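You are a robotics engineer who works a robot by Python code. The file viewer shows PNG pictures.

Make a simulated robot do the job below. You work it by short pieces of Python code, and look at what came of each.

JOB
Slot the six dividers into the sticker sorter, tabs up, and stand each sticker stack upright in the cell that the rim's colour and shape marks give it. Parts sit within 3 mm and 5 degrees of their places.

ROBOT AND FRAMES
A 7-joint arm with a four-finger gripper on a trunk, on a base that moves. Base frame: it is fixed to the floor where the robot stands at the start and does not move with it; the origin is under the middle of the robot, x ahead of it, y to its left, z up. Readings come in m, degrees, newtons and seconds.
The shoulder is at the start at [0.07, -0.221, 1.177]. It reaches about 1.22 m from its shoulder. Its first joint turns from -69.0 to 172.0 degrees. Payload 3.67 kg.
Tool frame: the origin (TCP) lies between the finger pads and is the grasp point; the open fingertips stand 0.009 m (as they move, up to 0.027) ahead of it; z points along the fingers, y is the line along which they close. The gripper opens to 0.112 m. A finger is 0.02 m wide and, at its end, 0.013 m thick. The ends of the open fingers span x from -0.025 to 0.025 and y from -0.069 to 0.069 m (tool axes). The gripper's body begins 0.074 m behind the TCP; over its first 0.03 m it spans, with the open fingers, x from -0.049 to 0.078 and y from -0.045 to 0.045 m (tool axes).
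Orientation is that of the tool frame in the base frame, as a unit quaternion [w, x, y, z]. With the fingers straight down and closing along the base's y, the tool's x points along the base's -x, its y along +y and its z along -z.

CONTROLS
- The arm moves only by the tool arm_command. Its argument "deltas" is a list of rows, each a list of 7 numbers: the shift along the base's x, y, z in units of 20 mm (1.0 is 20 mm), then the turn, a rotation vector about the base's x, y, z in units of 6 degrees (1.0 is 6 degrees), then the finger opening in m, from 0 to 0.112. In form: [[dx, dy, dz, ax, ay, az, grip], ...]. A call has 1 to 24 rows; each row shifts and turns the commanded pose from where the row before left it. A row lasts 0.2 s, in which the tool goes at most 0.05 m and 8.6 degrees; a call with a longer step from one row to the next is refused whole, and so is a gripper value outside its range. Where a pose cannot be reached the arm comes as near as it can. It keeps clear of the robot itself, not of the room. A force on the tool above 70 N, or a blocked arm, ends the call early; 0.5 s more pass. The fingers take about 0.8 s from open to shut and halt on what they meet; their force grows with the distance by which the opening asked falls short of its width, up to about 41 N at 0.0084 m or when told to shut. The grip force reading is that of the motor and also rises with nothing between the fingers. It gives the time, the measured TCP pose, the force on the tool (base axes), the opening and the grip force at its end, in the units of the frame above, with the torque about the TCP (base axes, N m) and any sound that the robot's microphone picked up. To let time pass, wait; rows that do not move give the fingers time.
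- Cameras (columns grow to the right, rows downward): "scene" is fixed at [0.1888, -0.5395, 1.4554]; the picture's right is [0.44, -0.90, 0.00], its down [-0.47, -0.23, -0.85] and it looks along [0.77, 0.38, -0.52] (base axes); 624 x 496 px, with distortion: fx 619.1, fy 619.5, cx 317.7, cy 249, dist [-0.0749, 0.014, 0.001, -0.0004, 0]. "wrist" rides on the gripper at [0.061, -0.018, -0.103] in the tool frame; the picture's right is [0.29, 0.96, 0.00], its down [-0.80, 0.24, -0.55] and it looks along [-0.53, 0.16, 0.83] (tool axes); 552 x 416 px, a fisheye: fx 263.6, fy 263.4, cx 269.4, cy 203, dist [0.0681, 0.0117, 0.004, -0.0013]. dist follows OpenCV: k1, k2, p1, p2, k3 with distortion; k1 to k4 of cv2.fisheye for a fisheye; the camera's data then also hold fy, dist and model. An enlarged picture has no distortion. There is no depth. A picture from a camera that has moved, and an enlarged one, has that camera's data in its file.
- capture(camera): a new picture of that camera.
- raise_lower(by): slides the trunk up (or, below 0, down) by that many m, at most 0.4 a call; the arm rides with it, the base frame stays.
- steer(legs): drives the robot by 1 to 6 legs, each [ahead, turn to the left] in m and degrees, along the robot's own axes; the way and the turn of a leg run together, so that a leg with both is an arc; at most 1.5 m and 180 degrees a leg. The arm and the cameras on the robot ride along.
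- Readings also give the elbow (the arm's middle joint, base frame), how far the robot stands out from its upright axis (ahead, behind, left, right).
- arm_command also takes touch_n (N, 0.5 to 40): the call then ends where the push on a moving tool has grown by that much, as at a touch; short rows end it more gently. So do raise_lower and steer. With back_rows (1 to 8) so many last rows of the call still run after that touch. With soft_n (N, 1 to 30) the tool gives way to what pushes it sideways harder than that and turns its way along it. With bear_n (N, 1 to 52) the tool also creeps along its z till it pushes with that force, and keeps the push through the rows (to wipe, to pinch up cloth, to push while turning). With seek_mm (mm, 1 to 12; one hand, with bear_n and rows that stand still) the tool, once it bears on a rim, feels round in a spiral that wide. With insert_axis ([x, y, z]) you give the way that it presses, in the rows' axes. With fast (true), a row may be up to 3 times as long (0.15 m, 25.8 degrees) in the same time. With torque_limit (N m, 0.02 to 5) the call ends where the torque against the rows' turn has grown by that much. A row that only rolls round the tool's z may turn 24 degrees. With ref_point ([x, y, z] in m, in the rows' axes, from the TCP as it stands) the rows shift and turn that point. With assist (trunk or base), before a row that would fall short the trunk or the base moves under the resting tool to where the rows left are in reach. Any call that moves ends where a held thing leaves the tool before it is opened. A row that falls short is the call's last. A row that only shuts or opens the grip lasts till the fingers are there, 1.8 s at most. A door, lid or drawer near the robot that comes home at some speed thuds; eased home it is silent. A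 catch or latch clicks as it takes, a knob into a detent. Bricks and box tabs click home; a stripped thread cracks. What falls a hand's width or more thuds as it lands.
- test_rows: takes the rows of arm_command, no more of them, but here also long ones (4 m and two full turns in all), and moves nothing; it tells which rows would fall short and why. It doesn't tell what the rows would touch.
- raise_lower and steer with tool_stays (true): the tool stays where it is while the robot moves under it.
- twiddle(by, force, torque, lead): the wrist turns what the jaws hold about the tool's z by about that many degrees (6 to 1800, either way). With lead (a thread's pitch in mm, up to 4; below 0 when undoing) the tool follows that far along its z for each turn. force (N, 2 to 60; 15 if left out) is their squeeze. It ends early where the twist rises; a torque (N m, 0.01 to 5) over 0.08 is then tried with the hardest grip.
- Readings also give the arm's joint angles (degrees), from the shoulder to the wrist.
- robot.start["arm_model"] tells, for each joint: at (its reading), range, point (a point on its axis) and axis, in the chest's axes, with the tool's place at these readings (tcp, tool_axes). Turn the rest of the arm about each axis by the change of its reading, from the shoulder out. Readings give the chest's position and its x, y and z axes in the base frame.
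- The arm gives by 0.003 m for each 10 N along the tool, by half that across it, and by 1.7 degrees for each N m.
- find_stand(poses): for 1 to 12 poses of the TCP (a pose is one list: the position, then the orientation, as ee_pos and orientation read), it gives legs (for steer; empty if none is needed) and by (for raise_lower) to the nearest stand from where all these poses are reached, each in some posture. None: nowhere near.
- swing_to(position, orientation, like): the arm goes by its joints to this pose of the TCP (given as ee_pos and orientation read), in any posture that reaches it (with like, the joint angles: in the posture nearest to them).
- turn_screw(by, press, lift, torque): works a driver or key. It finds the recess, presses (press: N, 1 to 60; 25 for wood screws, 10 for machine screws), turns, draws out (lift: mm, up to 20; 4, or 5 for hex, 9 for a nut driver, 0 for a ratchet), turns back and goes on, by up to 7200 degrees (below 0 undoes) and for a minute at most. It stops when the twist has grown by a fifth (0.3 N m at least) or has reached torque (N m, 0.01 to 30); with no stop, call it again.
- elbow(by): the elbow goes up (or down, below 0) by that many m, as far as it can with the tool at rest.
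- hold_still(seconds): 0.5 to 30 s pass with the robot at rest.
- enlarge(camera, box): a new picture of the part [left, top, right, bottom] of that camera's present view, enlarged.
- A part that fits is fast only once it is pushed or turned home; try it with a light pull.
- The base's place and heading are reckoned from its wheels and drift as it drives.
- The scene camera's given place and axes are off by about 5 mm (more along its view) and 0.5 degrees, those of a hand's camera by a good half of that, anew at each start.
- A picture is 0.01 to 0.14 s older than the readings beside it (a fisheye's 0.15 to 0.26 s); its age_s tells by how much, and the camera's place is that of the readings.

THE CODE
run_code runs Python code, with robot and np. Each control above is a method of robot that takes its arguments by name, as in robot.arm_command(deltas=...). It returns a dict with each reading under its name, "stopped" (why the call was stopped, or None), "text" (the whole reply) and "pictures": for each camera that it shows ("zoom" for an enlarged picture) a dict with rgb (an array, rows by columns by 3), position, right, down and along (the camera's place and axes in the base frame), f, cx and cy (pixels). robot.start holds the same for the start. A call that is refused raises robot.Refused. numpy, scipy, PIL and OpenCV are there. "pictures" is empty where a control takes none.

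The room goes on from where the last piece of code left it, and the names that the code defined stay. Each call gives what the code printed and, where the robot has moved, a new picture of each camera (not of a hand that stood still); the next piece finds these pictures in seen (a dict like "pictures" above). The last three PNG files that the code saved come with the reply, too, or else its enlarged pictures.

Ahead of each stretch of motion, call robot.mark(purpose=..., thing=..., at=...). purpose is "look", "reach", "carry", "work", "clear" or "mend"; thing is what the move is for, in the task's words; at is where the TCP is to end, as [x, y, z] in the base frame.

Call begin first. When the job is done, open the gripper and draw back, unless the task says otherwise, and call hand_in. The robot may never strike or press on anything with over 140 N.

Request:
begin()

```text
The code runs in /workdir/runs/start0.
time_s: 0.0
ee_pos: [0.3986, 0.1865, 1.1169]
orientation: [0.0, 0.001, 1.0, 0.0]
ft_force: [0.0, -0.3, -0.3]
torque: [-0.01, 0.0, 0.01]
finger_gap: 0.1117
gripper_force: 0.1
joint angles: [134.9, 6.9, 75.3, 122.2, 127.5, 62.8, -80.1]
elbow: [0.4461, -0.2472, 1.5385]
trunk travel left (down, up): [-0.625, 0.215]
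robot x, y, heading: [0.0031, 0.0016, 0.1]
stands out: [0.533, 0.28, 0.3, 0.338]
chest position: [0.0012, -0.0004, 1.1771]
chest axes: [[1.0, 0.0, -0.0001], [0.0, 1.0, 0.0002], [0.0001, -0.0002, 1.0]]
at 0 s; pictures: scene, wrist
```

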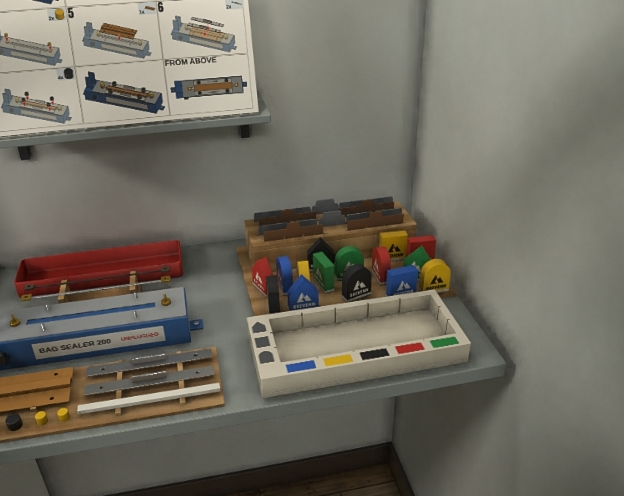

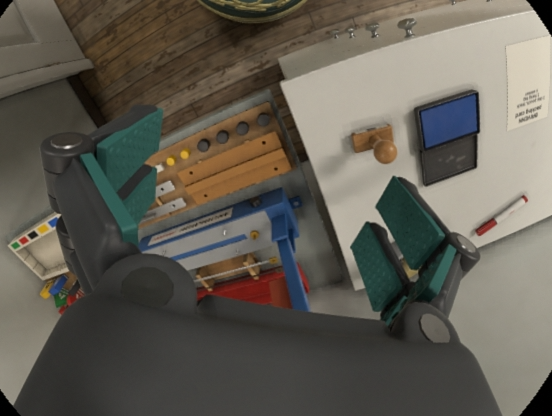

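```python
import numpy as np, json
from PIL import Image
print(robot.start.keys())
for k,v in robot.start.items():
    if k not in('pictures','text'): print(k,v)
for k,v in robot.start['pictures'].items():
    print(k,{a:b for a,b in v.items() if a!='rgb'})
z=robot.enlarge(camera='scene',box=[225,180,485,410])
print({a:b for a,b in z['pictures']['zoom'].items() if a!='rgb'}, z['pictures']['zoom']['rgb'].shape)
z1=robot.enlarge(camera='scene',box=[235,190,345,320])
z2=robot.enlarge(camera='scene',box=[335,190,465,310])
```

```text
dict_keys(['stopped', 'text', 'time_s', 'ee_pos', 'orientation', 'ft_force', 'torque', 'finger_gap', 'gripper_force', 'joint angles', 'elbow', 'trunk travel left (down, up)', 'robot x, y, heading', 'stands out', 'chest position', 'chest axes', 'pictures', 'arm_model'])
stopped None
time_s 0.0
ee_pos [0.3986, 0.1865, 1.1169]
orientation [0.0, 0.001, 1.0, 0.0]
ft_force [0.0, -0.3, -0.3]
torque [-0.01, 0.0, 0.01]
finger_gap 0.1117
gripper_force 0.1
joint angles [134.9, 6.9, 75.3, 122.2, 127.5, 62.8, -80.1]
elbow [0.4461, -0.2472, 1.5385]
trunk travel left (down, up) [-0.625, 0.215]
robot x, y, heading [0.0031, 0.0016, 0.1]
stands out [0.533, 0.28, 0.3, 0.338]
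chest position [0.0012, -0.0004, 1.1771]
chest axes [[1.0, 0.0, -0.0001], [0.0, 1.0, 0.0002], [0.0001, -0.0002, 1.0]]
arm_model {'at': [134.94, 6.89, 75.25, 122.18, 127.46, 62.82, -80.12], 'range': [[-66.0, 170.0], [-23.0, 147.0], [-147.0, 147.0], [2.0, 144.0], [-164.0, 164.0], [-115.0, 115.0], [-172.0, 172.0]], 'point': [[0.0698, -0.136, 0.0001], [0.0698, -0.2213, 0.0001], [0.1794, -0.24, 0.1095], [0.4448, -0.2485, 0.3612], [0.4482, -0.0989, 0.3108], [0.3984, 0.1871, 0.1617], [0.3984, 0.1871, 0.1067]], 'axis': [[0.0, -1.0, 0.0002], [0.7064, -0.0001, -0.7078], [0.7027, -0.1198, 0.7013], [-0.6615, 0.2529, 0.706], [-0.1525, 0.8764, -0.4568], [-0.9852, -0.1716, -0.0002], [0.0002, 0.0, -1.0]], 'slides': [False, False, False, False, False, False, False], 'tcp': [0.3985, 0.1871, -0.0598], 'tool_axes': [[-1.0, 0.0, -0.0002], [0.0, 1.0, 0.0], [0.0002, 0.0, -1.0]]}
scene {'position': array([ 0.1888, -0.5395,  1.4554]), 'right': array([ 0.4401, -0.898 ,  0.    ]), 'down': array([-0.4666, -0.2286, -0.8544]), 'along': array([ 0.7672,  0.376 , -0.5196]), 'f': 619.1, 'cx': 317.7, 'cy': 249.0, 'fy': 619.5, 'dist': array([-0.0749,  0.014 ,  0.001 , -0.0004,  0.    ]), 'model': 'radial', 'age_s': 0.104}
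wrist {'position': array([0.3363, 0.1696, 1.2212]), 'right': array([-0.2886,  0.9575,  0.0022]), 'down': array([0.7976, 0.2391, 0.5537]), 'along': array([ 0.5296,  0.1616, -0.8327]), 'f': 263.6, 'cx': 269.4, 'cy': 203.0, 'fy': 263.4, 'dist': array([ 0.0681,  0.0117,  0.004 , -0.0013]), 'model': 'fisheye', 'age_s': 0.229}
{'position': array([ 0.1888, -0.5395,  1.4554]), 'right': array([ 0.4401, -0.898 ,  0.    ]), 'down': array([-0.4666, -0.2286, -0.8544]), 'along': array([ 0.7672,  0.376 , -0.5196]), 'f': 1325.9, 'cx': 230.7, 'cy': 148.7, 'age_s': 0.104} (497, 624, 3)
at 0 s; pictures: 002_zoom.png, 003_zoom.png, 004_zoom.png
```

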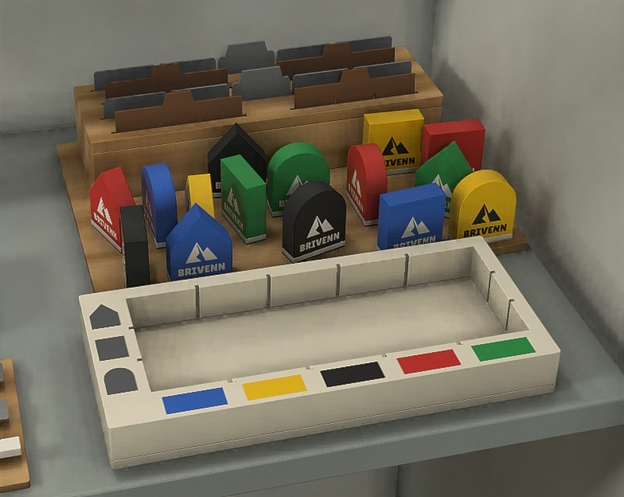

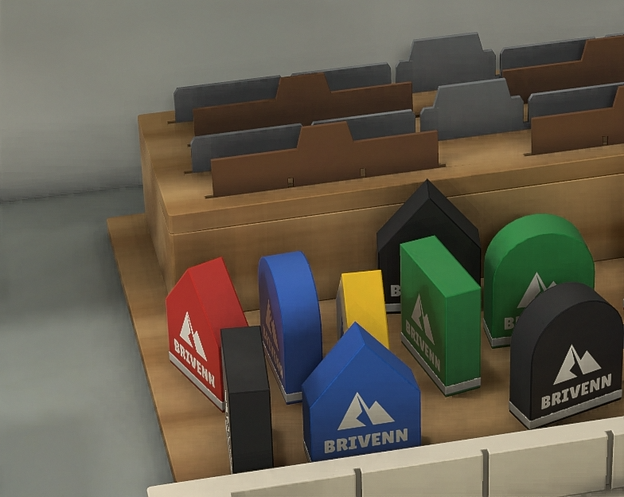

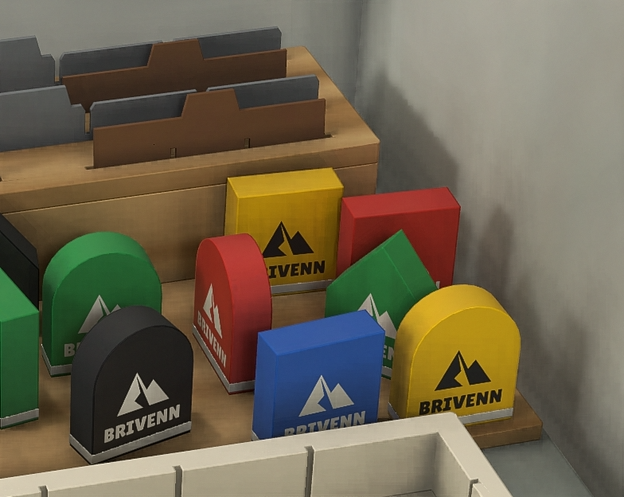

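```python
import cv2
Z={}
def enl(name,cam,box):
    r=robot.enlarge(camera=cam,box=box); Z[name]=r['pictures']['zoom']; 
    return Z[name]
enl('rackL','scene',[240,185,344,268]);enl('rackR','scene',[320,180,424,263]);enl('rackM','scene',[280,180,384,263])
```

```text
at 0 s; pictures: 005_zoom.png, 006_zoom.png, 007_zoom.png
```

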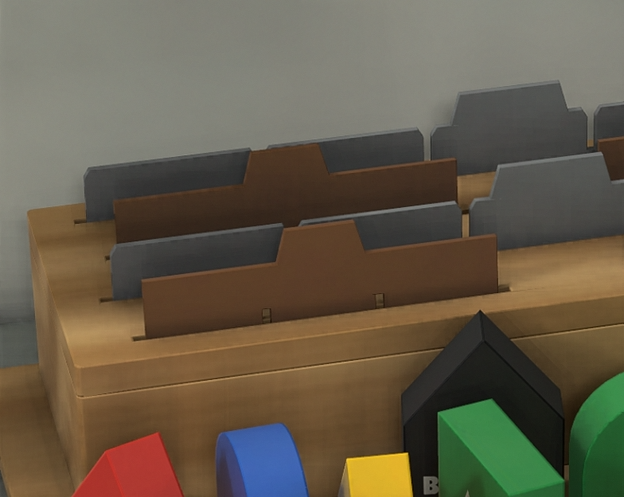

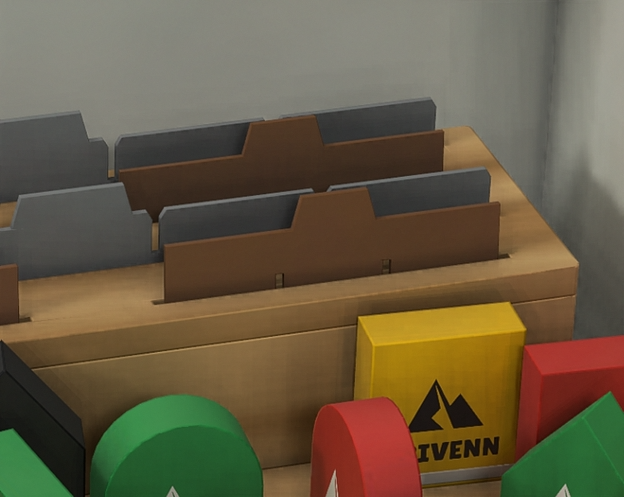

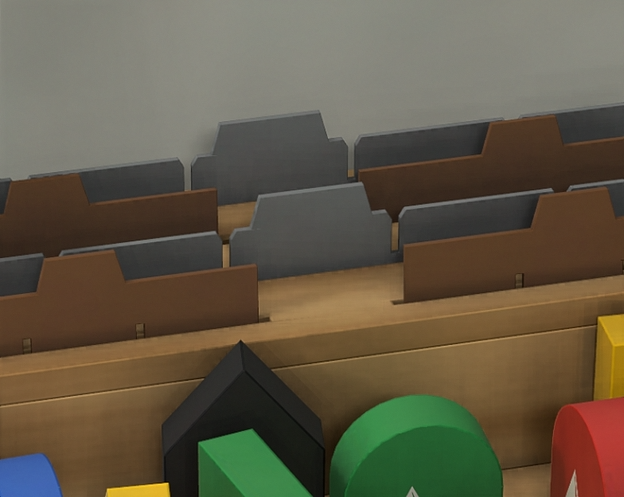

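```python
enl('boxL','scene',[240,300,370,404]);enl('boxR','scene',[355,280,485,384]);enl('wide','scene',[0,0,312,248])
```

```text
at 0 s; pictures: 008_zoom.png, 009_zoom.png, 010_zoom.png
```

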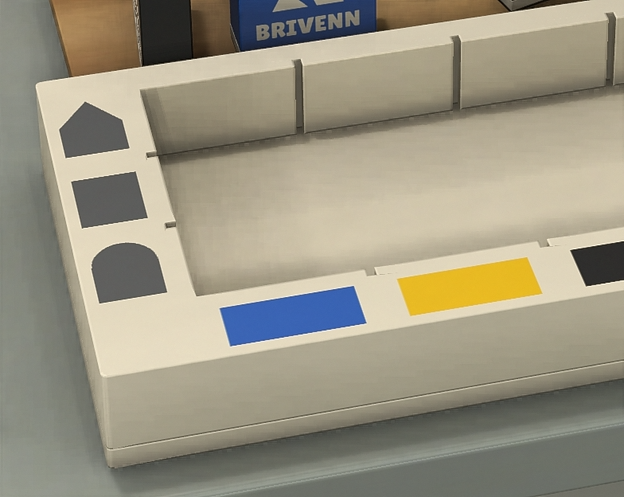

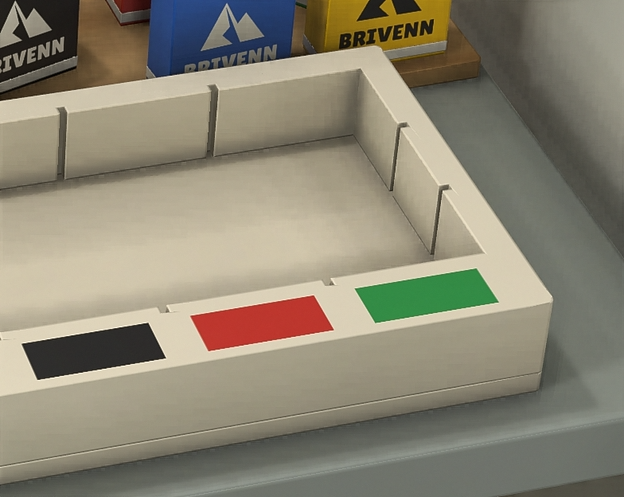

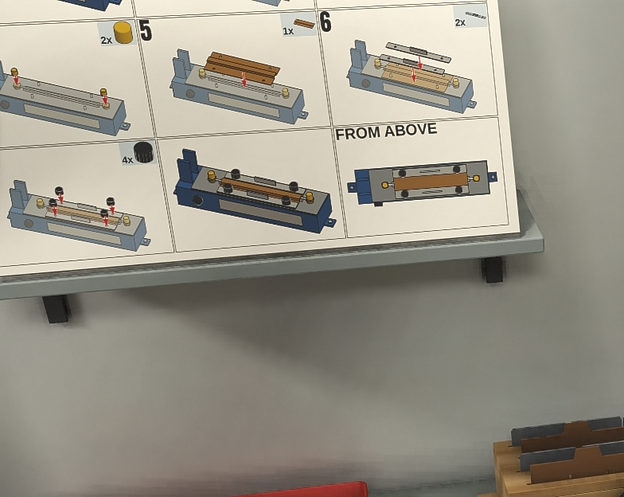

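```python
enl('wbox','wrist',[0,200,110,320]);enl('wtray','wrist',[130,95,310,240]);enl('stray','scene',[0,290,230,460])
for k in ['wbox','wtray']: print({a:b for a,b in Z[k].items() if a!='rgb'})
```

```text
{'position': array([0.3363, 0.1696, 1.2212]), 'right': array([-0.2886,  0.9575,  0.0022]), 'down': array([0.7976, 0.2391, 0.5537]), 'along': array([ 0.5296,  0.1616, -0.8327]), 'f': 657.2, 'cx': 991.4, 'cy': 65.4, 'age_s': 0.229}
{'position': array([0.3363, 0.1696, 1.2212]), 'right': array([-0.2886,  0.9575,  0.0022]), 'down': array([0.7976, 0.2391, 0.5537]), 'along': array([ 0.5296,  0.1616, -0.8327]), 'f': 724.8, 'cx': 434.2, 'cy': 388.9, 'age_s': 0.229}
at 0 s; pictures: 011_zoom.png, 012_zoom.png, 013_zoom.png
```

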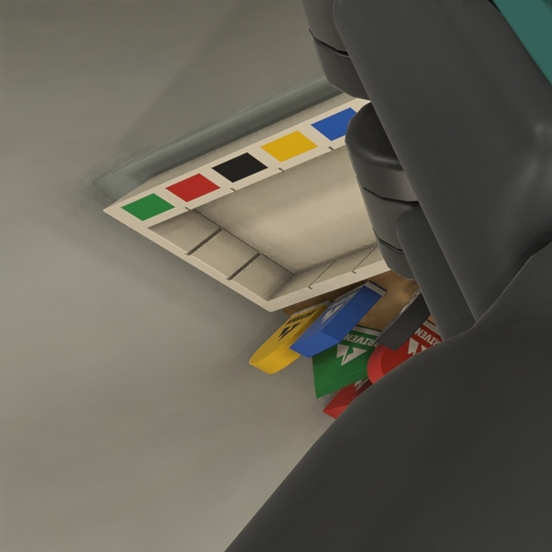

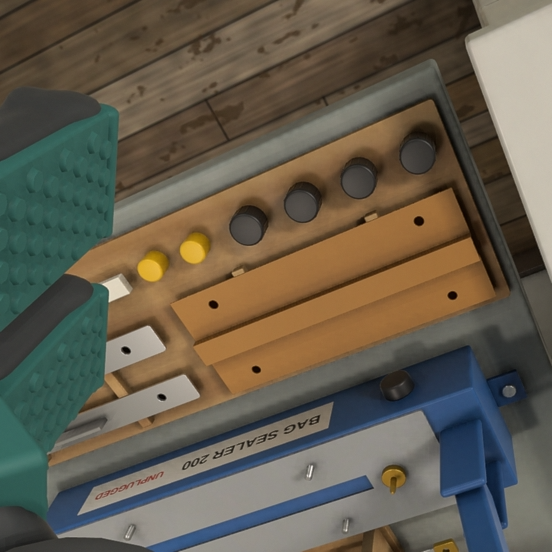

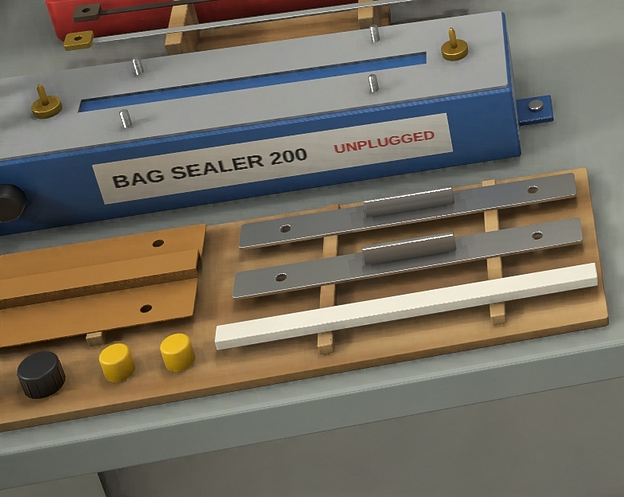

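```python
def axes(p):
    R=np.array([p['right'],p['down'],p['along']],float).T
    U,S,Vt=np.linalg.svd(R); return U@Vt
def ray(p,uv):
    uv=np.array(uv,float)
    if 'dist' in p and p.get('model')=='fisheye':
        K=np.array([[p['f'],0,p['cx']],[0,p['fy'],p['cy']],[0,0,1.]])
        n=cv2.fisheye.undistortPoints(uv.reshape(1,1,2),K,np.array(p['dist'],float)).ravel()
    elif 'dist' in p:
        K=np.array([[p['f'],0,p['cx']],[0,p['fy'],p['cy']],[0,0,1.]])
        n=cv2.undistortPoints(uv.reshape(1,1,2),K,np.array(p['dist'],float)).ravel()
    else:
        n=np.array([(uv[0]-p['cx'])/p['f'],(uv[1]-p['cy'])/p['f']])
    d=axes(p)@np.array([n[0],n[1],1.]); return np.array(p['position'],float),d/np.linalg.norm(d)
def proj(p,X):
    X=np.atleast_2d(np.array(X,float)); c=(X-np.array(p['position']))@axes(p)
    if 'dist' in p:
        K=np.array([[p['f'],0,p['cx']],[0,p['fy'],p['cy']],[0,0,1.]])
        if p['model']=='fisheye':
            uv,_=cv2.fisheye.projectPoints(c.reshape(-1,1,3),np.zeros(3),np.zeros(3),K,np.array(p['dist'],float))
        else:
            uv,_=cv2.projectPoints(c.reshape(-1,1,3),np.zeros(3),np.zeros(3),K,np.array(p['dist'],float))
        return uv.reshape(-1,2)
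    return np.c_[p['cx']+p['f']*c[:,0]/c[:,2],p['cy']+p['f']*c[:,1]/c[:,2]]
def onz(p,uv,z):
    o,d=ray(p,uv); return o+d*(z-o[2])/d[2]
def tri(*obs):
    A=np.zeros((3,3));b=np.zeros(3);rs=[ray(p,uv) for p,uv in obs]
    for o,d in rs:
        M=np.eye(3)-np.outer(d,d);A+=M;b+=M@o
    X=np.linalg.solve(A,b); return X,[round(float(np.linalg.norm(np.cross(X-o,d)))*1000,1) for o,d in rs]
np.set_printoptions(precision=4,suppress=True,linewidth=160)
print('near right',tri((Z['wbox'],(103,210)),(Z['boxR'],(553,300))))
print('far right',tri((Z['wbox'],(270,312)),(Z['boxR'],(378,45))))
print('in near right',tri((Z['wbox'],(148,228)),(Z['boxR'],(484,252))))
print('green',tri((Z['wbox'],(147,207)),(Z['boxR'],(427,295))))
print('red',tri((Z['wbox'],(193,187)),(Z['boxR'],(262,322))))
print('yel',tri((Z['wbox'],(289,146)),(Z['boxL'],(470,286))))
print('hole',tri((Z['wtray'],(213,304)),(Z['stray'],(146,308))))
print('hole',tri((Z['wtray'],(256,369)),(Z['stray'],(158,243))))
print('hole',tri((Z['wtray'],(126,350)),(Z['stray'],(281,277))))
```

```text
near right (array([ 0.9488, -0.4286,  0.8316]), [8.2, 8.2])
far right (array([ 1.0652, -0.3351,  0.8308]), [7.8, 7.8])
in near right (array([ 0.9642, -0.4018,  0.8309]), [8.1, 8.1])
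green (array([ 0.9333, -0.3912,  0.8319]), [8.0, 8.0])
red (array([ 0.8972, -0.3471,  0.8313]), [8.3, 8.3])
yel (array([ 0.825 , -0.2597,  0.8308]), [7.9, 7.9])
hole (array([0.591 , 0.0945, 0.8025]), [8.9, 8.9])
hole (array([0.6333, 0.1292, 0.801 ]), [8.6, 8.6])
hole (array([0.6415, 0.0432, 0.8038]), [8.6, 8.6])
at 0 s; pictures: none, as the robot has not moved
```

```python
S0=robot.start['pictures']['scene']
zr=0.831
P={'oNR':onz(Z['boxR'],(553,300),zr),'oFR':onz(Z['boxR'],(378,45),zr),'iNR':onz(Z['boxR'],(484,252),zr),'iFR':onz(Z['boxR'],(361,69),zr),
'oNL':onz(Z['boxL'],(101,376),zr),'oFL':onz(Z['boxL'],(35,82),zr),'iNL':onz(Z['boxL'],(197,295),zr),'iFL':onz(Z['boxL'],(140,89),zr)}
d=(P['oNR']-P['oNL'])+(P['oFR']-P['oFL']); th=np.arctan2(d[1],d[0]); print(np.degrees(th))
U=np.array([np.cos(th),np.sin(th),0]);V=np.array([-np.sin(th),np.cos(th),0]);O=(P['iNL']+P['iNR']+P['iFL']+P['iFR'])/4;print(O)
def b(X): X=np.array(X)-O; return np.array([X@U,X@V,X[2]+O[2]])*1000
for k,v in P.items(): print(k,v,b(v))
for uv in [(297,61),(456,37),(611,14),(152,154),(170,224),(371,272),(543,243)]: print(uv,b(onz(Z['boxL'],uv,zr)))
for uv in [(61,108),(213,86),(403,124),(445,186),(163,309),(328,283)]: print(uv,b(onz(Z['boxR'],uv,zr)))
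def vert(p,uv,X):
    o,d=ray(p,uv); t=((X[:2]-o[:2])@d[:2])/(d[:2]@d[:2]); return o+t*d
print('bottom NL',b(vert(Z['boxL'],(108,468),P['oNL'])),'seam',b(vert(Z['boxL'],(106,448),P['oNL'])))
print('bottom NR',b(vert(Z['boxR'],(541,391),P['oNR'])),'floor FR',b(vert(Z['boxR'],(354,135),P['iFR'])))
print('robot',b([0,0,0]),'shoulder',b([0.07,-0.221,1.177]),'cam',b(S0['position']),'tcp',b([0.3986,0.1865,1.1169]))
zt=0.785
for uv in [(506,364),(0,451),(416,235)]: print('bench',uv,b(onz(S0,uv,zt)))
for uv in [(393,443),(418,496),(170,484)]: print('skirt',uv,b(onz(S0,uv,0.09)))
```

```text
-50.03314360187315
[ 0.9276 -0.256   0.831 ]
oNR [ 0.9626 -0.4265  0.831 ] [153.1694 -82.6146 831.    ]
oFR [ 1.0783 -0.332   0.831 ] [155.042   66.7083 831.    ]
iNR [ 0.977  -0.3995  0.831 ] [141.7447 -54.2798 831.    ]
iFR [ 1.0607 -0.3309  0.831 ] [142.9449  53.964  831.    ]
oNL [ 0.7498 -0.1727  0.831 ] [-178.0242  -82.6995  831.    ]
oFL [ 0.8654 -0.0778  0.831 ] [-176.5032   66.7933  831.    ]
iNL [ 0.7945 -0.1812  0.831 ] [-142.788   -53.8876  831.    ]
iFL [ 0.8779 -0.1124  0.831 ] [-141.9016   54.2034  831.    ]
(297, 61) [-85.8474  56.7416 831.    ]
(456, 37) [-28.2041  56.9021 831.    ]
(611, 14) [ 29.2192  56.8346 831.    ]
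(152, 154) [-144.1444   18.3744  831.    ]
(170, 224) [-144.8165  -18.2936  831.    ]
(371, 272) [-87.0892 -56.5    831.    ]
(543, 243) [-30.051 -56.218 831.   ]
(61, 108) [ 28.9092  57.3342 831.    ]
(213, 86) [ 86.6192  56.9481 831.    ]
(403, 124) [144.3031  18.9712 831.    ]
(445, 186) [143.954  -17.8475 831.    ]
(163, 309) [ 27.3731 -56.2366 831.    ]
(328, 283) [ 84.7768 -56.8286 831.    ]
bottom NL [-177.6972  -82.7386  792.6068] seam [-177.9152  -82.7125  801.1163]
bottom NR [154.0312 -83.1475 791.9234] floor FR [143.1711  53.8511 800.9944]
robot [-792.0097 -546.4488    0.    ] shoulder [-577.6676 -634.7578 1177.    ] cam [-257.2536 -748.2942 1455.4   ] tcp [-678.9078 -121.1581 1116.9   ]
bench (506, 364) [215.7136 -95.727  785.    ]
bench (0, 451) [-547.2372  -93.0812  785.    ]
bench (416, 235) [227.8246 327.6705 785.    ]
skirt (393, 443) [234.848  360.6963  90.    ]
skirt (418, 496) [238.3397 177.9144  90.    ]
skirt (170, 484) [-382.8784  368.2347   90.    ]
at 0 s; pictures: none, as the robot has not moved
```

```python
enl('sL','scene',[232,232,336,315]);enl('sM','scene',[295,228,399,311]);enl('sR','scene',[362,222,466,305])
```

```text
at 0 s; pictures: 014_zoom.png, 015_zoom.png, 016_zoom.png
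```

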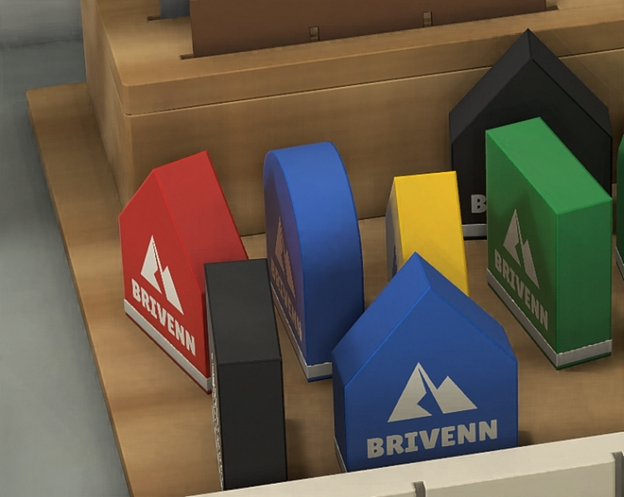

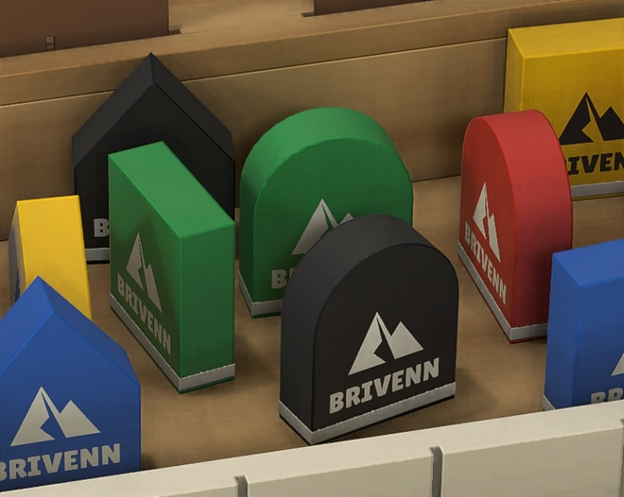

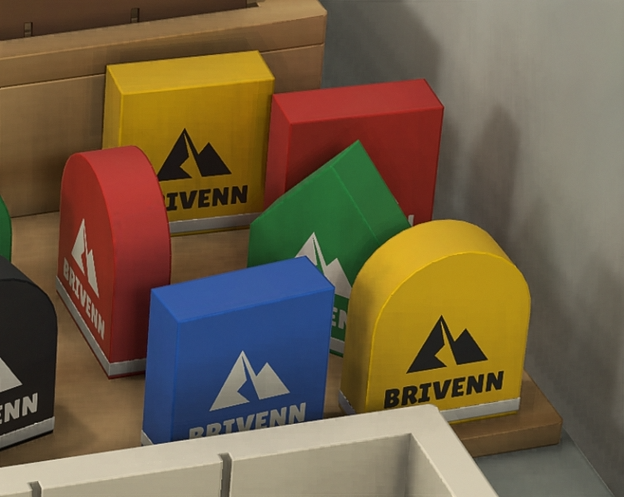

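```python
zb=0.800
# tray corner
A=onz(Z['sR'],(563,423),zb); print('tray NR',b(A), b(vert(Z['sR'],(559,441),A)))
print('tray FL',b(onz(Z['sL'],(27,91),zb)))
# green square
p=Z['sM']
c=[onz(p,uv,zb) for uv in [(181,394),(234,378),(111,308)]]
print('gsq',[b(x) for x in c],np.linalg.norm(c[0]-c[1]),np.linalg.norm(c[0]-c[2]), b(vert(p,(179,238),c[0])))
c=[onz(p,uv,zb) for uv in [(310,447),(455,396),(279,414)]]
print('karch',[b(x) for x in c],np.linalg.norm(c[0]-c[1]),np.linalg.norm(c[0]-c[2]), b(vert(p,(386,243),(c[0]+c[1])/2)))
# rack: front bottom edge
print('rack front bottom',b(onz(Z['sL'],(250,236),zb)),b(onz(Z['sL'],(375,218),zb)),b(onz(Z['sM'],(440,178),zb)),b(onz(Z['sR'],(30,215),zb)))
```

```text
tray NR [209.8987  87.7626 800.    ] [209.5273  87.9699 793.1558]
tray FL [-159.3279  344.6999  800.    ]
gsq [array([-23.6282, 142.027 , 800.    ]), array([ -5.7502, 146.3017, 800.    ]), array([-33.4245, 192.4764, 800.    ])] 0.0183819576012196 0.05139177876532268 [-24.5439 142.2662 856.6524]
karch [array([  6.9504, 106.4805, 800.    ]), array([ 57.0748, 121.0349, 800.    ]), array([  2.5314, 124.8681, 800.    ])] 0.052194717444418025 0.018911174791040136 [ 30.6802 114.2025 864.0274]
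rack front bottom [-101.4389  237.5148  800.    ] [-60.1887 238.2494 800.    ] [ 91.0266 241.1851 800.    ] [ 88.0177 241.1789 800.    ]
at 0 s; pictures: none, as the robot has not moved
```

```python
def B(u,v,z): return O*np.array([1,1,0])+U*u/1000+V*v/1000+np.array([0,0,z/1000])
def onv(p,uv,v):
    o,d=ray(p,uv); t=(v/1000-(o-O)@V)/(d@V); return o+t*d
print('rack top front-left',b(onv(Z['sL'],(124,88),237)),'right',b(onv(Z['sR'],(327,13),243)))
zk=b(onv(Z['sL'],(124,88),237))[2]/1000
print('rack back-left',b(onz(Z['rackL'],(28,210),zk)),'back right',b(onz(Z['rackR'],(470,126),zk)))
for n,p,uv in [('b1 L','rackL',(146,337)),('b1 R','rackL',(497,289)),('b2 L','rackR',(165,301)),('b2 R','rackR',(499,256)),('g1 L','rackL',(114,299)),('b3 slot L','rackL',(105,258)),('g2 L','rackL',(87,221)),('g1 mid','rackM',(320,272)),('g2 mid','rackM',(250,203)),('slotend','rackL',(132,339)),('slotend','rackL',(511,288))]:
    print(n,b(onz(Z[p],uv,zk)))
```

```text
rack top front-left [-138.977   237.      861.3275] right [188.9233 243.     862.6976]
rack back-left [-138.8903  343.3916  861.3275] back right [190.0205 349.3211 861.3275]
b1 L [-114.5568  251.3573  861.3275]
b1 R [  0.4444 254.3024 861.3275]
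b2 L [ 49.869  254.4268 861.3275]
b2 R [166.1896 256.9469 861.3275]
g1 L [-120.5079  277.5093  861.3275]
b3 slot L [-119.0586  304.7738  861.3275]
g2 L [-120.8953  331.0856  861.3275]
g1 mid [ 28.1383 279.5906 861.3275]
g2 mid [ 17.555  331.9384 861.3275]
slotend [-119.0487  251.1902  861.3275]
slotend [  4.9896 253.8483 861.3275]
at 0 s; pictures: none, as the robot has not moved
```

```python
def vrow(k,u): return 252.0+k*26.3+(u+115)*0.019
def onrow(p,uv,k):
    X=onv(p,uv,vrow(k,0))
    for i in range(3): X=onv(p,uv,vrow(k,b(X)[0]))
    return b(X)
for n,p,uv,k in [('b1 TL','rackL',(142,281),0),('b1 TR','rackL',(496,236),0),('b1 tabL','rackL',(284,229),0),('b1 tabR','rackL',(354,221),0),('b1 tabBL','rackL',(276,262),0),('b1 tabBR','rackL',(363,251),0),('b1 notch','rackL',(266,308),0),('b1 notch','rackL',(379,293),0),
 ('b2 TL','rackR',(164,246),0),('b2 TR','rackR',(500,203),0),('b2 tabL','rackR',(300,196),0),('b2 tabR','rackR',(366,189),0),
 ('g1 TL','rackL',(111,247),1),('g1 TR','rackR',(490,171),1),('g1 tabL','rackM',(258,197),1),('g1 tabR','rackM',(363,184),1),('g1 tabBL','rackM',(251,227),1),('g1 tabBR','rackM',(371,211),1),('g1 n','rackM',(222,245),1),('g1 n','rackM',(230,245),1),('g1 n','rackM',(391,222),1),('g1 n','rackM',(399,222),1),
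 ('b3 TL','rackL',(114,202),2),('b3 TR','rackL',(457,160),2),('b3 tabL','rackL',(251,152),2),('b3 tabR','rackL',(319,144),2),
 ('b4 TL','rackR',(120,171),2),('b4 TR','rackR',(444,131),2),('b4 tabL','rackR',(249,124),2),('b4 tabR','rackR',(315,117),2),
 ('g2 TL','rackL',(84,170),3),('g2 TR','rackR',(436,99),3),('g2 tabL','rackM',(219,124),3),('g2 tabR','rackM',(320,112),3)]:
    print(n,onrow(Z[p],uv,k))
print('shelf',[b(onv(S0,uv,v)) for uv,v in [((271,118),300),((245,136),360),((258,108),350),((243,126),360)]])
from scipy.spatial.transform import Rotation as Rot
def q_of(R): q=Rot.from_matrix(R).as_quat(); return [q[3],q[0],q[1],q[2]]
def R_of(q): return Rot.from_quat([q[1],q[2],q[3],q[0]]).as_matrix()
def Rdown(psi):
    # psi: heading (deg, base) of tool -x ; 0 = start
    return Rot.from_euler('z',psi,degrees=True).as_matrix()@np.diag([-1,1,-1.])
thd=np.degrees(th)
for name,pts in [('all',[(25,332,890),(110,306,890),(170,210,850),(0,0,850),(-115,-37,850),(115,37,850)])]:
  for psi in [thd,thd+90,thd+180,thd-90]:
    r=robot.find_stand(poses=[list(B(*p))+q_of(Rdown(psi)) for p in pts]); print(psi,r['text'])
```

```text
b1 TL [-114.8029  252.0037  881.3387]
b1 TR [ -0.0036 254.1849 880.9831]
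b1 tabL [-69.0342 252.8733 893.3799]
b1 tabR [-46.4625 253.3022 893.0403]
b1 tabBL [-71.9152 252.8186 881.9147]
b1 tabBR [-43.7123 253.3545 881.8096]
b1 notch [-75.6035 252.7485 865.7006]
b1 notch [-38.6947 253.4498 865.711 ]
b2 TL [ 49.2109 255.12   881.4424]
b2 TR [165.1631 257.3231 881.2051]
b2 tabL [ 94.9899 255.9898 893.4189]
b2 tabR [117.6729 256.4208 892.8877]
g1 TL [-120.4264  278.1969  880.0531]
g1 TR [171.7168 283.7476 878.8768]
g1 tabL [  7.1715 280.6213 891.4112]
g1 tabR [ 42.736 281.297 891.339]
g1 tabBL [  4.8553 280.5773 880.6776]
g1 tabBR [ 45.6851 281.353  880.9402]
g1 n [ -4.9261 280.3914 875.3783]
g1 n [ -2.2259 280.4427 874.9968]
g1 n [ 52.672  281.4858 875.8694]
g1 n [ 55.4383 281.5383 875.4842]
b3 TL [-115.0951  304.5982  881.7303]
b3 TR [  0.0261 306.7855 881.4184]
b3 tabL [-69.3172 305.468  893.8156]
b3 tabR [-46.6176 305.8993 893.685 ]
b4 TL [ 49.1631 307.7191 882.0543]
b4 TR [164.6132 309.9126 881.8832]
b4 tabL [ 94.1092 308.5731 893.7568]
b4 tabR [117.526  309.018  893.3364]
g2 TL [-120.9016  330.7879  880.6865]
g2 TR [171.3268 336.3402 880.4808]
g2 tabL [  7.0235 333.2184 892.0611]
g2 tabR [ 42.371  333.89   891.9825]
shelf [array([ -84.2688,  300.    , 1084.164 ]), array([-125.4299,  360.    , 1031.8488]), array([ -99.5048,  350.    , 1087.7219]), array([-128.0321,  360.    , 1051.9457])]
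-50.03314360187315 legs: [[0.0, -14.0], [0.3092, 0.0], [0.0, 29.0]]
by: 0.0
39.96685639812685 legs: [[0.0, -14.0], [0.3092, 0.0], [0.0, 29.0]]
by: 0.0
129.96685639812685 legs: [[0.0, -14.0], [0.3092, 0.0], [0.0, 29.0]]
by: 0.0
-140.03314360187315 legs: [[0.0, -14.0], [0.3092, 0.0], [0.0, 29.0]]
by: 0.0
at 0 s; pictures: scene, wrist
```

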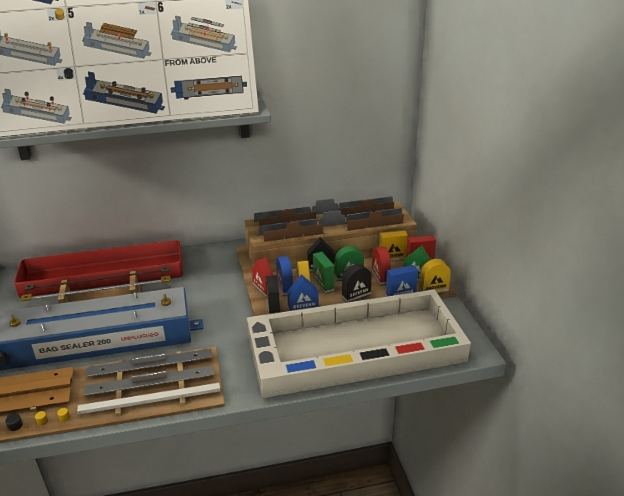

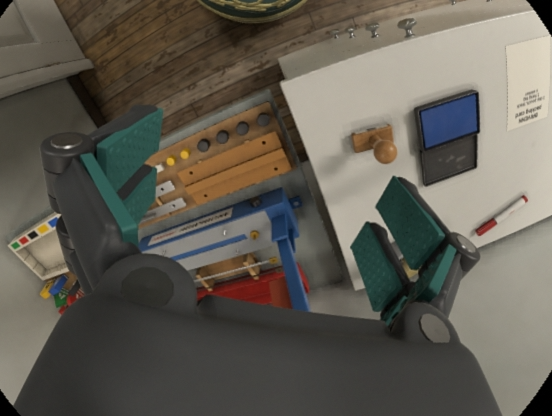

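```python
enl('wfloor','wrist',[60,0,400,200]);enl('back','scene',[150,100,500,380]);enl('under','scene',[0,330,624,496])
W0=robot.start['pictures']['wrist']
for uv in [(250,22),(200,5),(305,3),(90,70),(60,10),(280,60),(330,30)]: print(uv,onz(W0,uv,0.0),b(onz(W0,uv,0.0)))
for uv in [(277,87),(150,150),(283,78),(345,287)]: print(uv,b(onz(W0,uv,0.793)))
```

```text
(250, 22) [0.266  0.0666 0.    ] [-672.1984 -299.8582    0.    ]
(200, 5) [ 0.2459 -0.1571  0.    ] [-513.6445 -458.9027    0.    ]
(305, 3) [0.1212 0.261  0.    ] [-914.2452 -285.9168    0.    ]
(90, 70) [ 0.6215 -0.6486  0.    ] [ 104.3633 -486.7318    0.    ]
(60, 10) [ 0.3529 -0.849   0.    ] [  85.38   -821.2968    0.    ]
(280, 60) [0.3861 0.2355 0.    ] [-724.4924  -99.3137    0.    ]
(330, 30) [0.1927 0.3983 0.    ] [-973.4573 -142.9462    0.    ]
(277, 87) [-691.9763 -114.3371  793.    ]
(150, 150) [-440.4921 -110.4211  793.    ]
(283, 78) [-706.0834 -123.9206  793.    ]
(345, 287) [-673.1341  406.3845  793.    ]
at 0 s; pictures: 022_zoom.png, 023_zoom.png, 024_zoom.png
```

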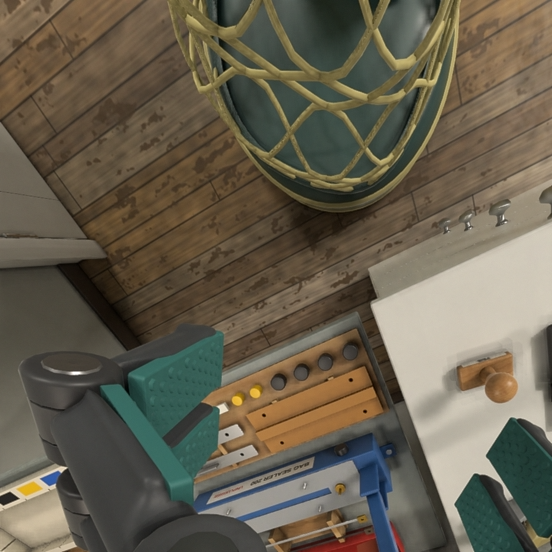

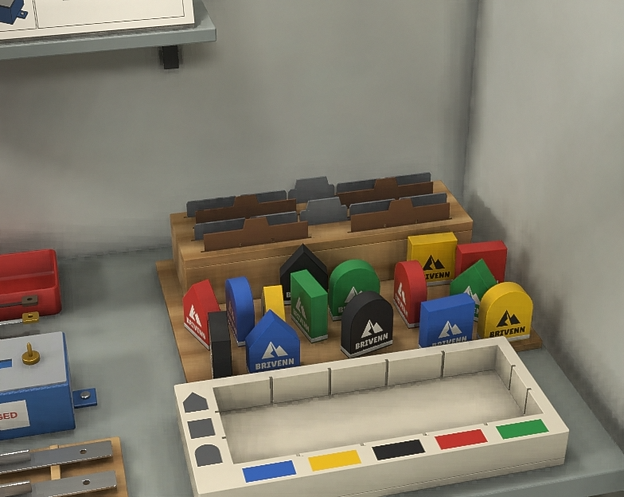

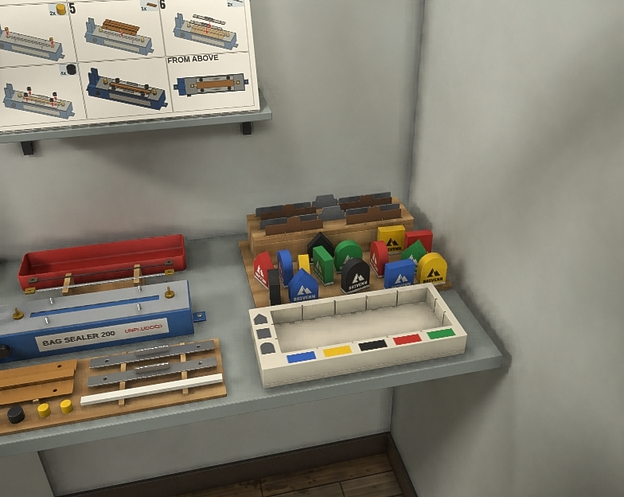

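```python
for uv in [(70,256),(150,247),(545,335),(600,425),(620,465)]: print(uv,b(onz(Z['back'],uv,0.793)))
for uv in [(389,458),(250,478),(404,492)]: print('floor',uv,b(onz(Z['under'],uv,0.0)))
# corner line
for uv in [(472,20),(466,170)]:
    for v in (360,380,400): print(uv,b(onv(Z['back'],uv,v)))
im=Z['back']['rgb'].astype(float)
im2=np.clip((im-60)*2.8,0,255).astype(np.uint8)
Image.fromarray(im2).resize((1248,994),Image.LANCZOS).save('back2.png')
```

```text
(70, 256) [-255.4937  393.1728  793.    ]
(150, 247) [-160.5591  391.5163  793.    ]
(545, 335) [222.582  107.0964 793.    ]
(600, 425) [209.835  -41.8762 793.    ]
(620, 465) [201.1419 -97.1384 793.    ]
floor (389, 458) [228.5675 345.4535   0.    ]
floor (250, 478) [-177.3558  374.85      0.    ]
floor (404, 492) [230.3235 227.4687   0.    ]
(472, 20) [ 217.2839  360.     1054.3186]
(472, 20) [ 225.8473  380.     1047.0808]
(472, 20) [ 234.4107  400.     1039.843 ]
(466, 170) [226.1639 360.     865.3857]
(466, 170) [234.8876 380.     854.7385]
(466, 170) [243.6112 400.     844.0912]
at 0 s; pictures: back2.png
```

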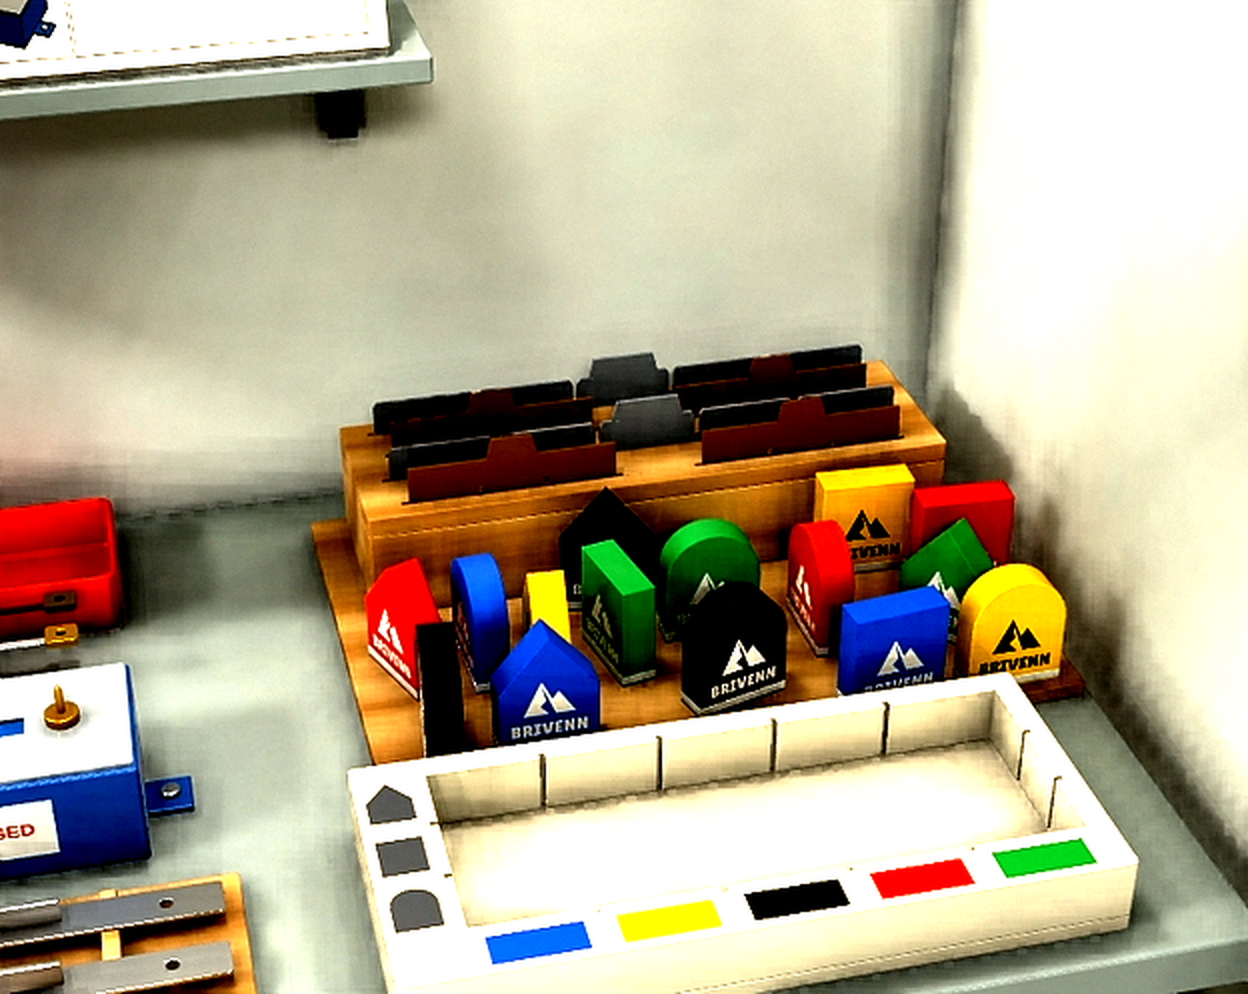

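```python
print('shelf back',b(onv(Z['wide'],(524,188),395)))
zs=b(onv(Z['wide'],(524,188),395))[2]/1000
print('shelf front',b(onz(Z['wide'],(543,238),zs)))
def sim(legs):
    x=np.zeros(2);h=0
    for a,t in legs:
        for i in range(100):
            h+=np.radians(t)/200; x+=a/100*np.array([np.cos(h),np.sin(h)]); h+=np.radians(t)/200
    return x,np.degrees(h)
legs=[[0.04,-29],[0.19,0],[0.04,44]]
x,h=sim(legs);print(x,h,b([x[0],x[1],0]))
tcp=Rot.from_euler('z',h,degrees=True).apply([0.3986,0.1865,1.1169])+[x[0],x[1],0];print(tcp,b(tcp))
robot.mark(purpose='reach',thing='dividers',at=[float(t) for t in tcp])
r=robot.steer(legs=legs);print(r['text'])
```

```text
shelf back [ -86.1885  395.     1107.8902]
shelf front [ -93.8269  247.2794 1107.8902]
[ 0.2432 -0.1068] 14.9999999999999 [-553.9387 -428.6256    0.    ]
[0.58   0.1765 1.1169] [-554.764    11.4466 1116.9   ]
time_s: 5.1
ee_pos: [0.5876, 0.1688, 1.1183]
orientation: [-0.001, -0.126, 0.992, 0.001]
ft_force: [-0.2, -0.9, 0.7]
torque: [0.01, 0.01, -0.02]
finger_gap: 0.1117
gripper_force: 0.1
joint angles: [134.9, 7.0, 75.3, 122.2, 127.4, 62.9, -80.1]
elbow: [0.7377, -0.2395, 1.5374]
trunk travel left (down, up): [-0.625, 0.215]
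robot x, y, heading: [0.2469, -0.1087, 14.5]
stands out: [0.533, 0.28, 0.3, 0.339]
chest position: [0.2471, -0.1115, 1.1772]
chest axes: [[0.9687, 0.2482, 0.0002], [-0.2482, 0.9687, 0.0005], [0.0, -0.0006, 1.0]]
at 5 s; pictures: scene, wrist
```

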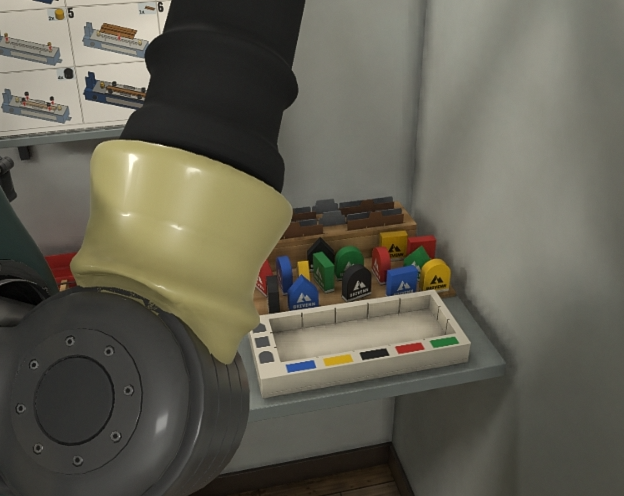

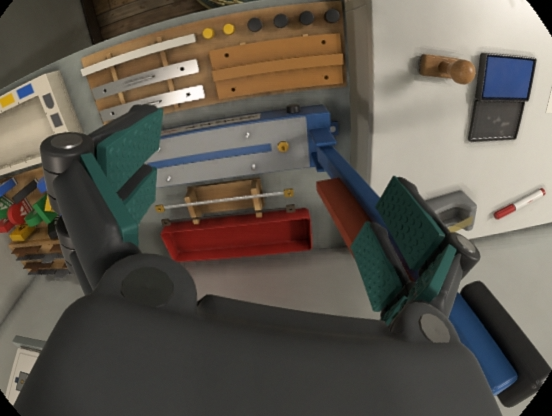

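```python
from scipy.spatial.transform import Slerp
LOG=[]; last=r
def note_r(r,tag=''):
    global last
    last=r; LOG.append((tag,r)); return r
note_r(r,'drive')
def Rt(dpsi=0,lean=0,tilt=0):
    # dpsi: yaw from bench-aligned (camera on the left), lean about tool y, tilt about tool x
    return Rdown(thd+dpsi)@Rot.from_euler('y',lean,degrees=True).as_matrix()@Rot.from_euler('x',tilt,degrees=True).as_matrix()
def cur(): return np.array(last['ee_pos'],float),R_of(last['orientation'])
def rows_for(wps,p0=None,R0=None,g0=None):
    # wps: list of dict(p,R,g,step,rad); corners rounded with rad
    if p0 is None: p0,R0=cur()
    if g0 is None: g0=GRIP[0]
    P=[p0]+[np.array(w['p'],float) for w in wps]; Rs=[R0]; G=[g0]
    for w in wps: Rs.append(w.get('R',Rs[-1])); G.append(w.get('g',G[-1]))
    n=len(wps); sl=Slerp(np.arange(n+1),Rot.from_matrix(np.array(Rs)))
    L=[np.linalg.norm(P[i+1]-P[i]) for i in range(n)]
    def lin(s):
        i=min(int(s),n-1); return P[i]+(s-i)*(P[i+1]-P[i])
    ss=np.linspace(0,n,n*200+1); X=np.array([lin(s) for s in ss])
    for i in range(1,n):
        rad=wps[i-1].get('rad',0)
        if rad>0 and L[i-1]>1e-6 and L[i]>1e-6:
            a=min(rad/L[i-1],0.5);c=min(rad/L[i],0.5);A=lin(i-a);C=lin(i+c)
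            for k,s in enumerate(ss):
                if i-a<s<i+c:
                    t=0.5*(s-(i-a))/a if s<=i else 0.5+0.5*(s-i)/c
                    X[k]=(1-t)**2*A+2*t*(1-t)*P[i]+t*t*C
    RR=sl(ss); dang=np.degrees((RR[1:]*RR[:-1].inv()).magnitude()); dd=np.linalg.norm(np.diff(X,axis=0),axis=1)
    st=np.array([wps[min(int(s),n-1)].get('step',0.04) for s in (ss[1:]+ss[:-1])/2])
    ast=np.array([wps[min(int(s),n-1)].get('astep',7.5) for s in (ss[1:]+ss[:-1])/2])
    T=np.r_[0,np.cumsum(np.maximum(dd/st,dang/ast)+1e-6)]
    N=max(1,int(np.ceil(T[-1]-0.02))); rows=[]; pp,Rp=p0,Rot.from_matrix(R0)
    for k in range(1,N+1):
        s=np.interp(T[-1]*k/N,T,ss); p=np.array([np.interp(s,ss,X[:,j]) for j in range(3)]); Rk=sl(min(s,n))
        g=float(np.interp(s,np.arange(n+1),G))
        rows.append([*((p-pp)/0.02),*(np.degrees((Rk*Rp.inv()).as_rotvec())/6),g]); pp,Rp=p,Rk
    return [[float(x) for x in row] for row in rows]
GRIP=[0.112]
def show(r):
    p=np.array(r['ee_pos']); R=R_of(r['orientation']); e=Rot.from_matrix(Rt().T@R).as_euler('ZYX',degrees=True)
    F=np.array(r['ft_force']);Tq=np.array(r['torque'])
    print('t',r['time_s'],'b',np.round(b(p),1),'yaw,lean,tilt',np.round([-e[0],e[1],e[2]],2),'F(uvz)',np.round([F@U,F@V,F[2]],1),'T',np.round([Tq@U,Tq@V,Tq[2]],2),'gap',r['finger_gap'],r['gripper_force'],'elb',np.round(b(r['elbow'])),'q',r['joint angles'],'stop',r['stopped'],[k+':'+str(r[k]) for k in r if 'sound' in k or 'heard' in k])
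def send(rows,tag='',**kw):
    r=robot.arm_command(deltas=rows,**kw); GRIP[0]=rows[-1][6]; note_r(r,tag); show(r); return r
def go(wps,tag='',**kw):
    rows=rows_for(wps); assert len(rows)<=24,len(rows)
    return send(rows,tag,**kw)
def test(wps,**k):
    rows=rows_for([dict(w,step=0.2,astep=30) for w in wps],**k); print(robot.test_rows(deltas=rows)['text'])
show(last)
print('lean +10 -> tool z',Rt(0,10)[:,2]@U, 'tilt +10 -> tool z.V',Rt(0,0,10)[:,2]@V)
test([dict(p=B(-200,-20,1020),R=Rt(35)),dict(p=B(-30,120,1000),R=Rt(0)),dict(p=B(25,281,910)),dict(p=B(25,333,910)),dict(p=B(110,306,910)),dict(p=B(180,210,860)),dict(p=B(0,0,860),R=Rt(90)),dict(p=B(-115,0,860),R=Rt(180))])
test([dict(p=B(-200,-20,1020),R=Rt(35)),dict(p=B(-30,120,1000),R=Rt(0)),dict(p=B(-100,150,860),R=Rt(-90))])
```

```text
t 5.1 b [-543.9   12.3 1118.3] yaw,lean,tilt [64.51  0.1  -0.13] F(uvz) [ 0.6 -0.7  0.7] T [-0.    0.01 -0.02] gap 0.1117 0.1 elb [-135. -135. 1537.] q [134.9, 7.0, 75.3, 122.2, 127.4, 62.9, -80.1] stop None []
lean +10 -> tool z -0.17364817766693036 tilt +10 -> tool z.V -0.17364817766693033
would fall short: row 10, 11, 12 (row 10: joint 7 at its end (1 is at the shoulder); short by 0.006 m and 5.0 degrees; another posture of the arm reaches the last pose; with assist the robot looks for a place from which the rows are in reach)
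every row is in reach
at 5 s; pictures: scene, wrist
```

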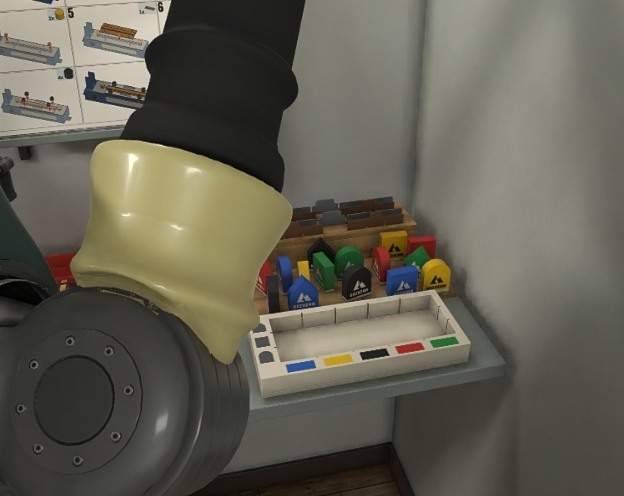

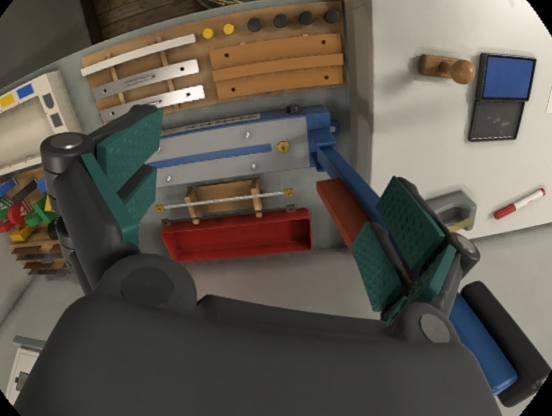

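```python
enl('w1a','wrist',[0,55,100,175]);enl('w1b','wrist',[0,170,100,290]);enl('w1c','wrist',[0,300,100,400])
robot.mark(purpose='reach',thing='long divider',at=[float(t) for t in B(25,281,905)])
r=go([dict(p=B(-110,0,1000),R=Rt(50),g=0.112)],'P1')
import os
for f in os.listdir('.'):
    pass
```

```text
t 8.0 b [-156.     2.6 1009.9] yaw,lean,tilt [51.29  0.23 -0.12] F(uvz) [ 0.7 -0.1  0. ] T [-0.    0.03  0.02] gap 0.1117 0.0 elb [ 126. -345. 1420.] q [132.4, 45.5, 48.1, 129.7, 107.8, 65.9, -97.3] stop stopped in row 12: the arm was blocked (forearm on something outside); the commanded pose is now the measured one []
at 8 s; pictures: scene, wrist, 030_zoom.png, 031_zoom.png, 032_zoom.png
```

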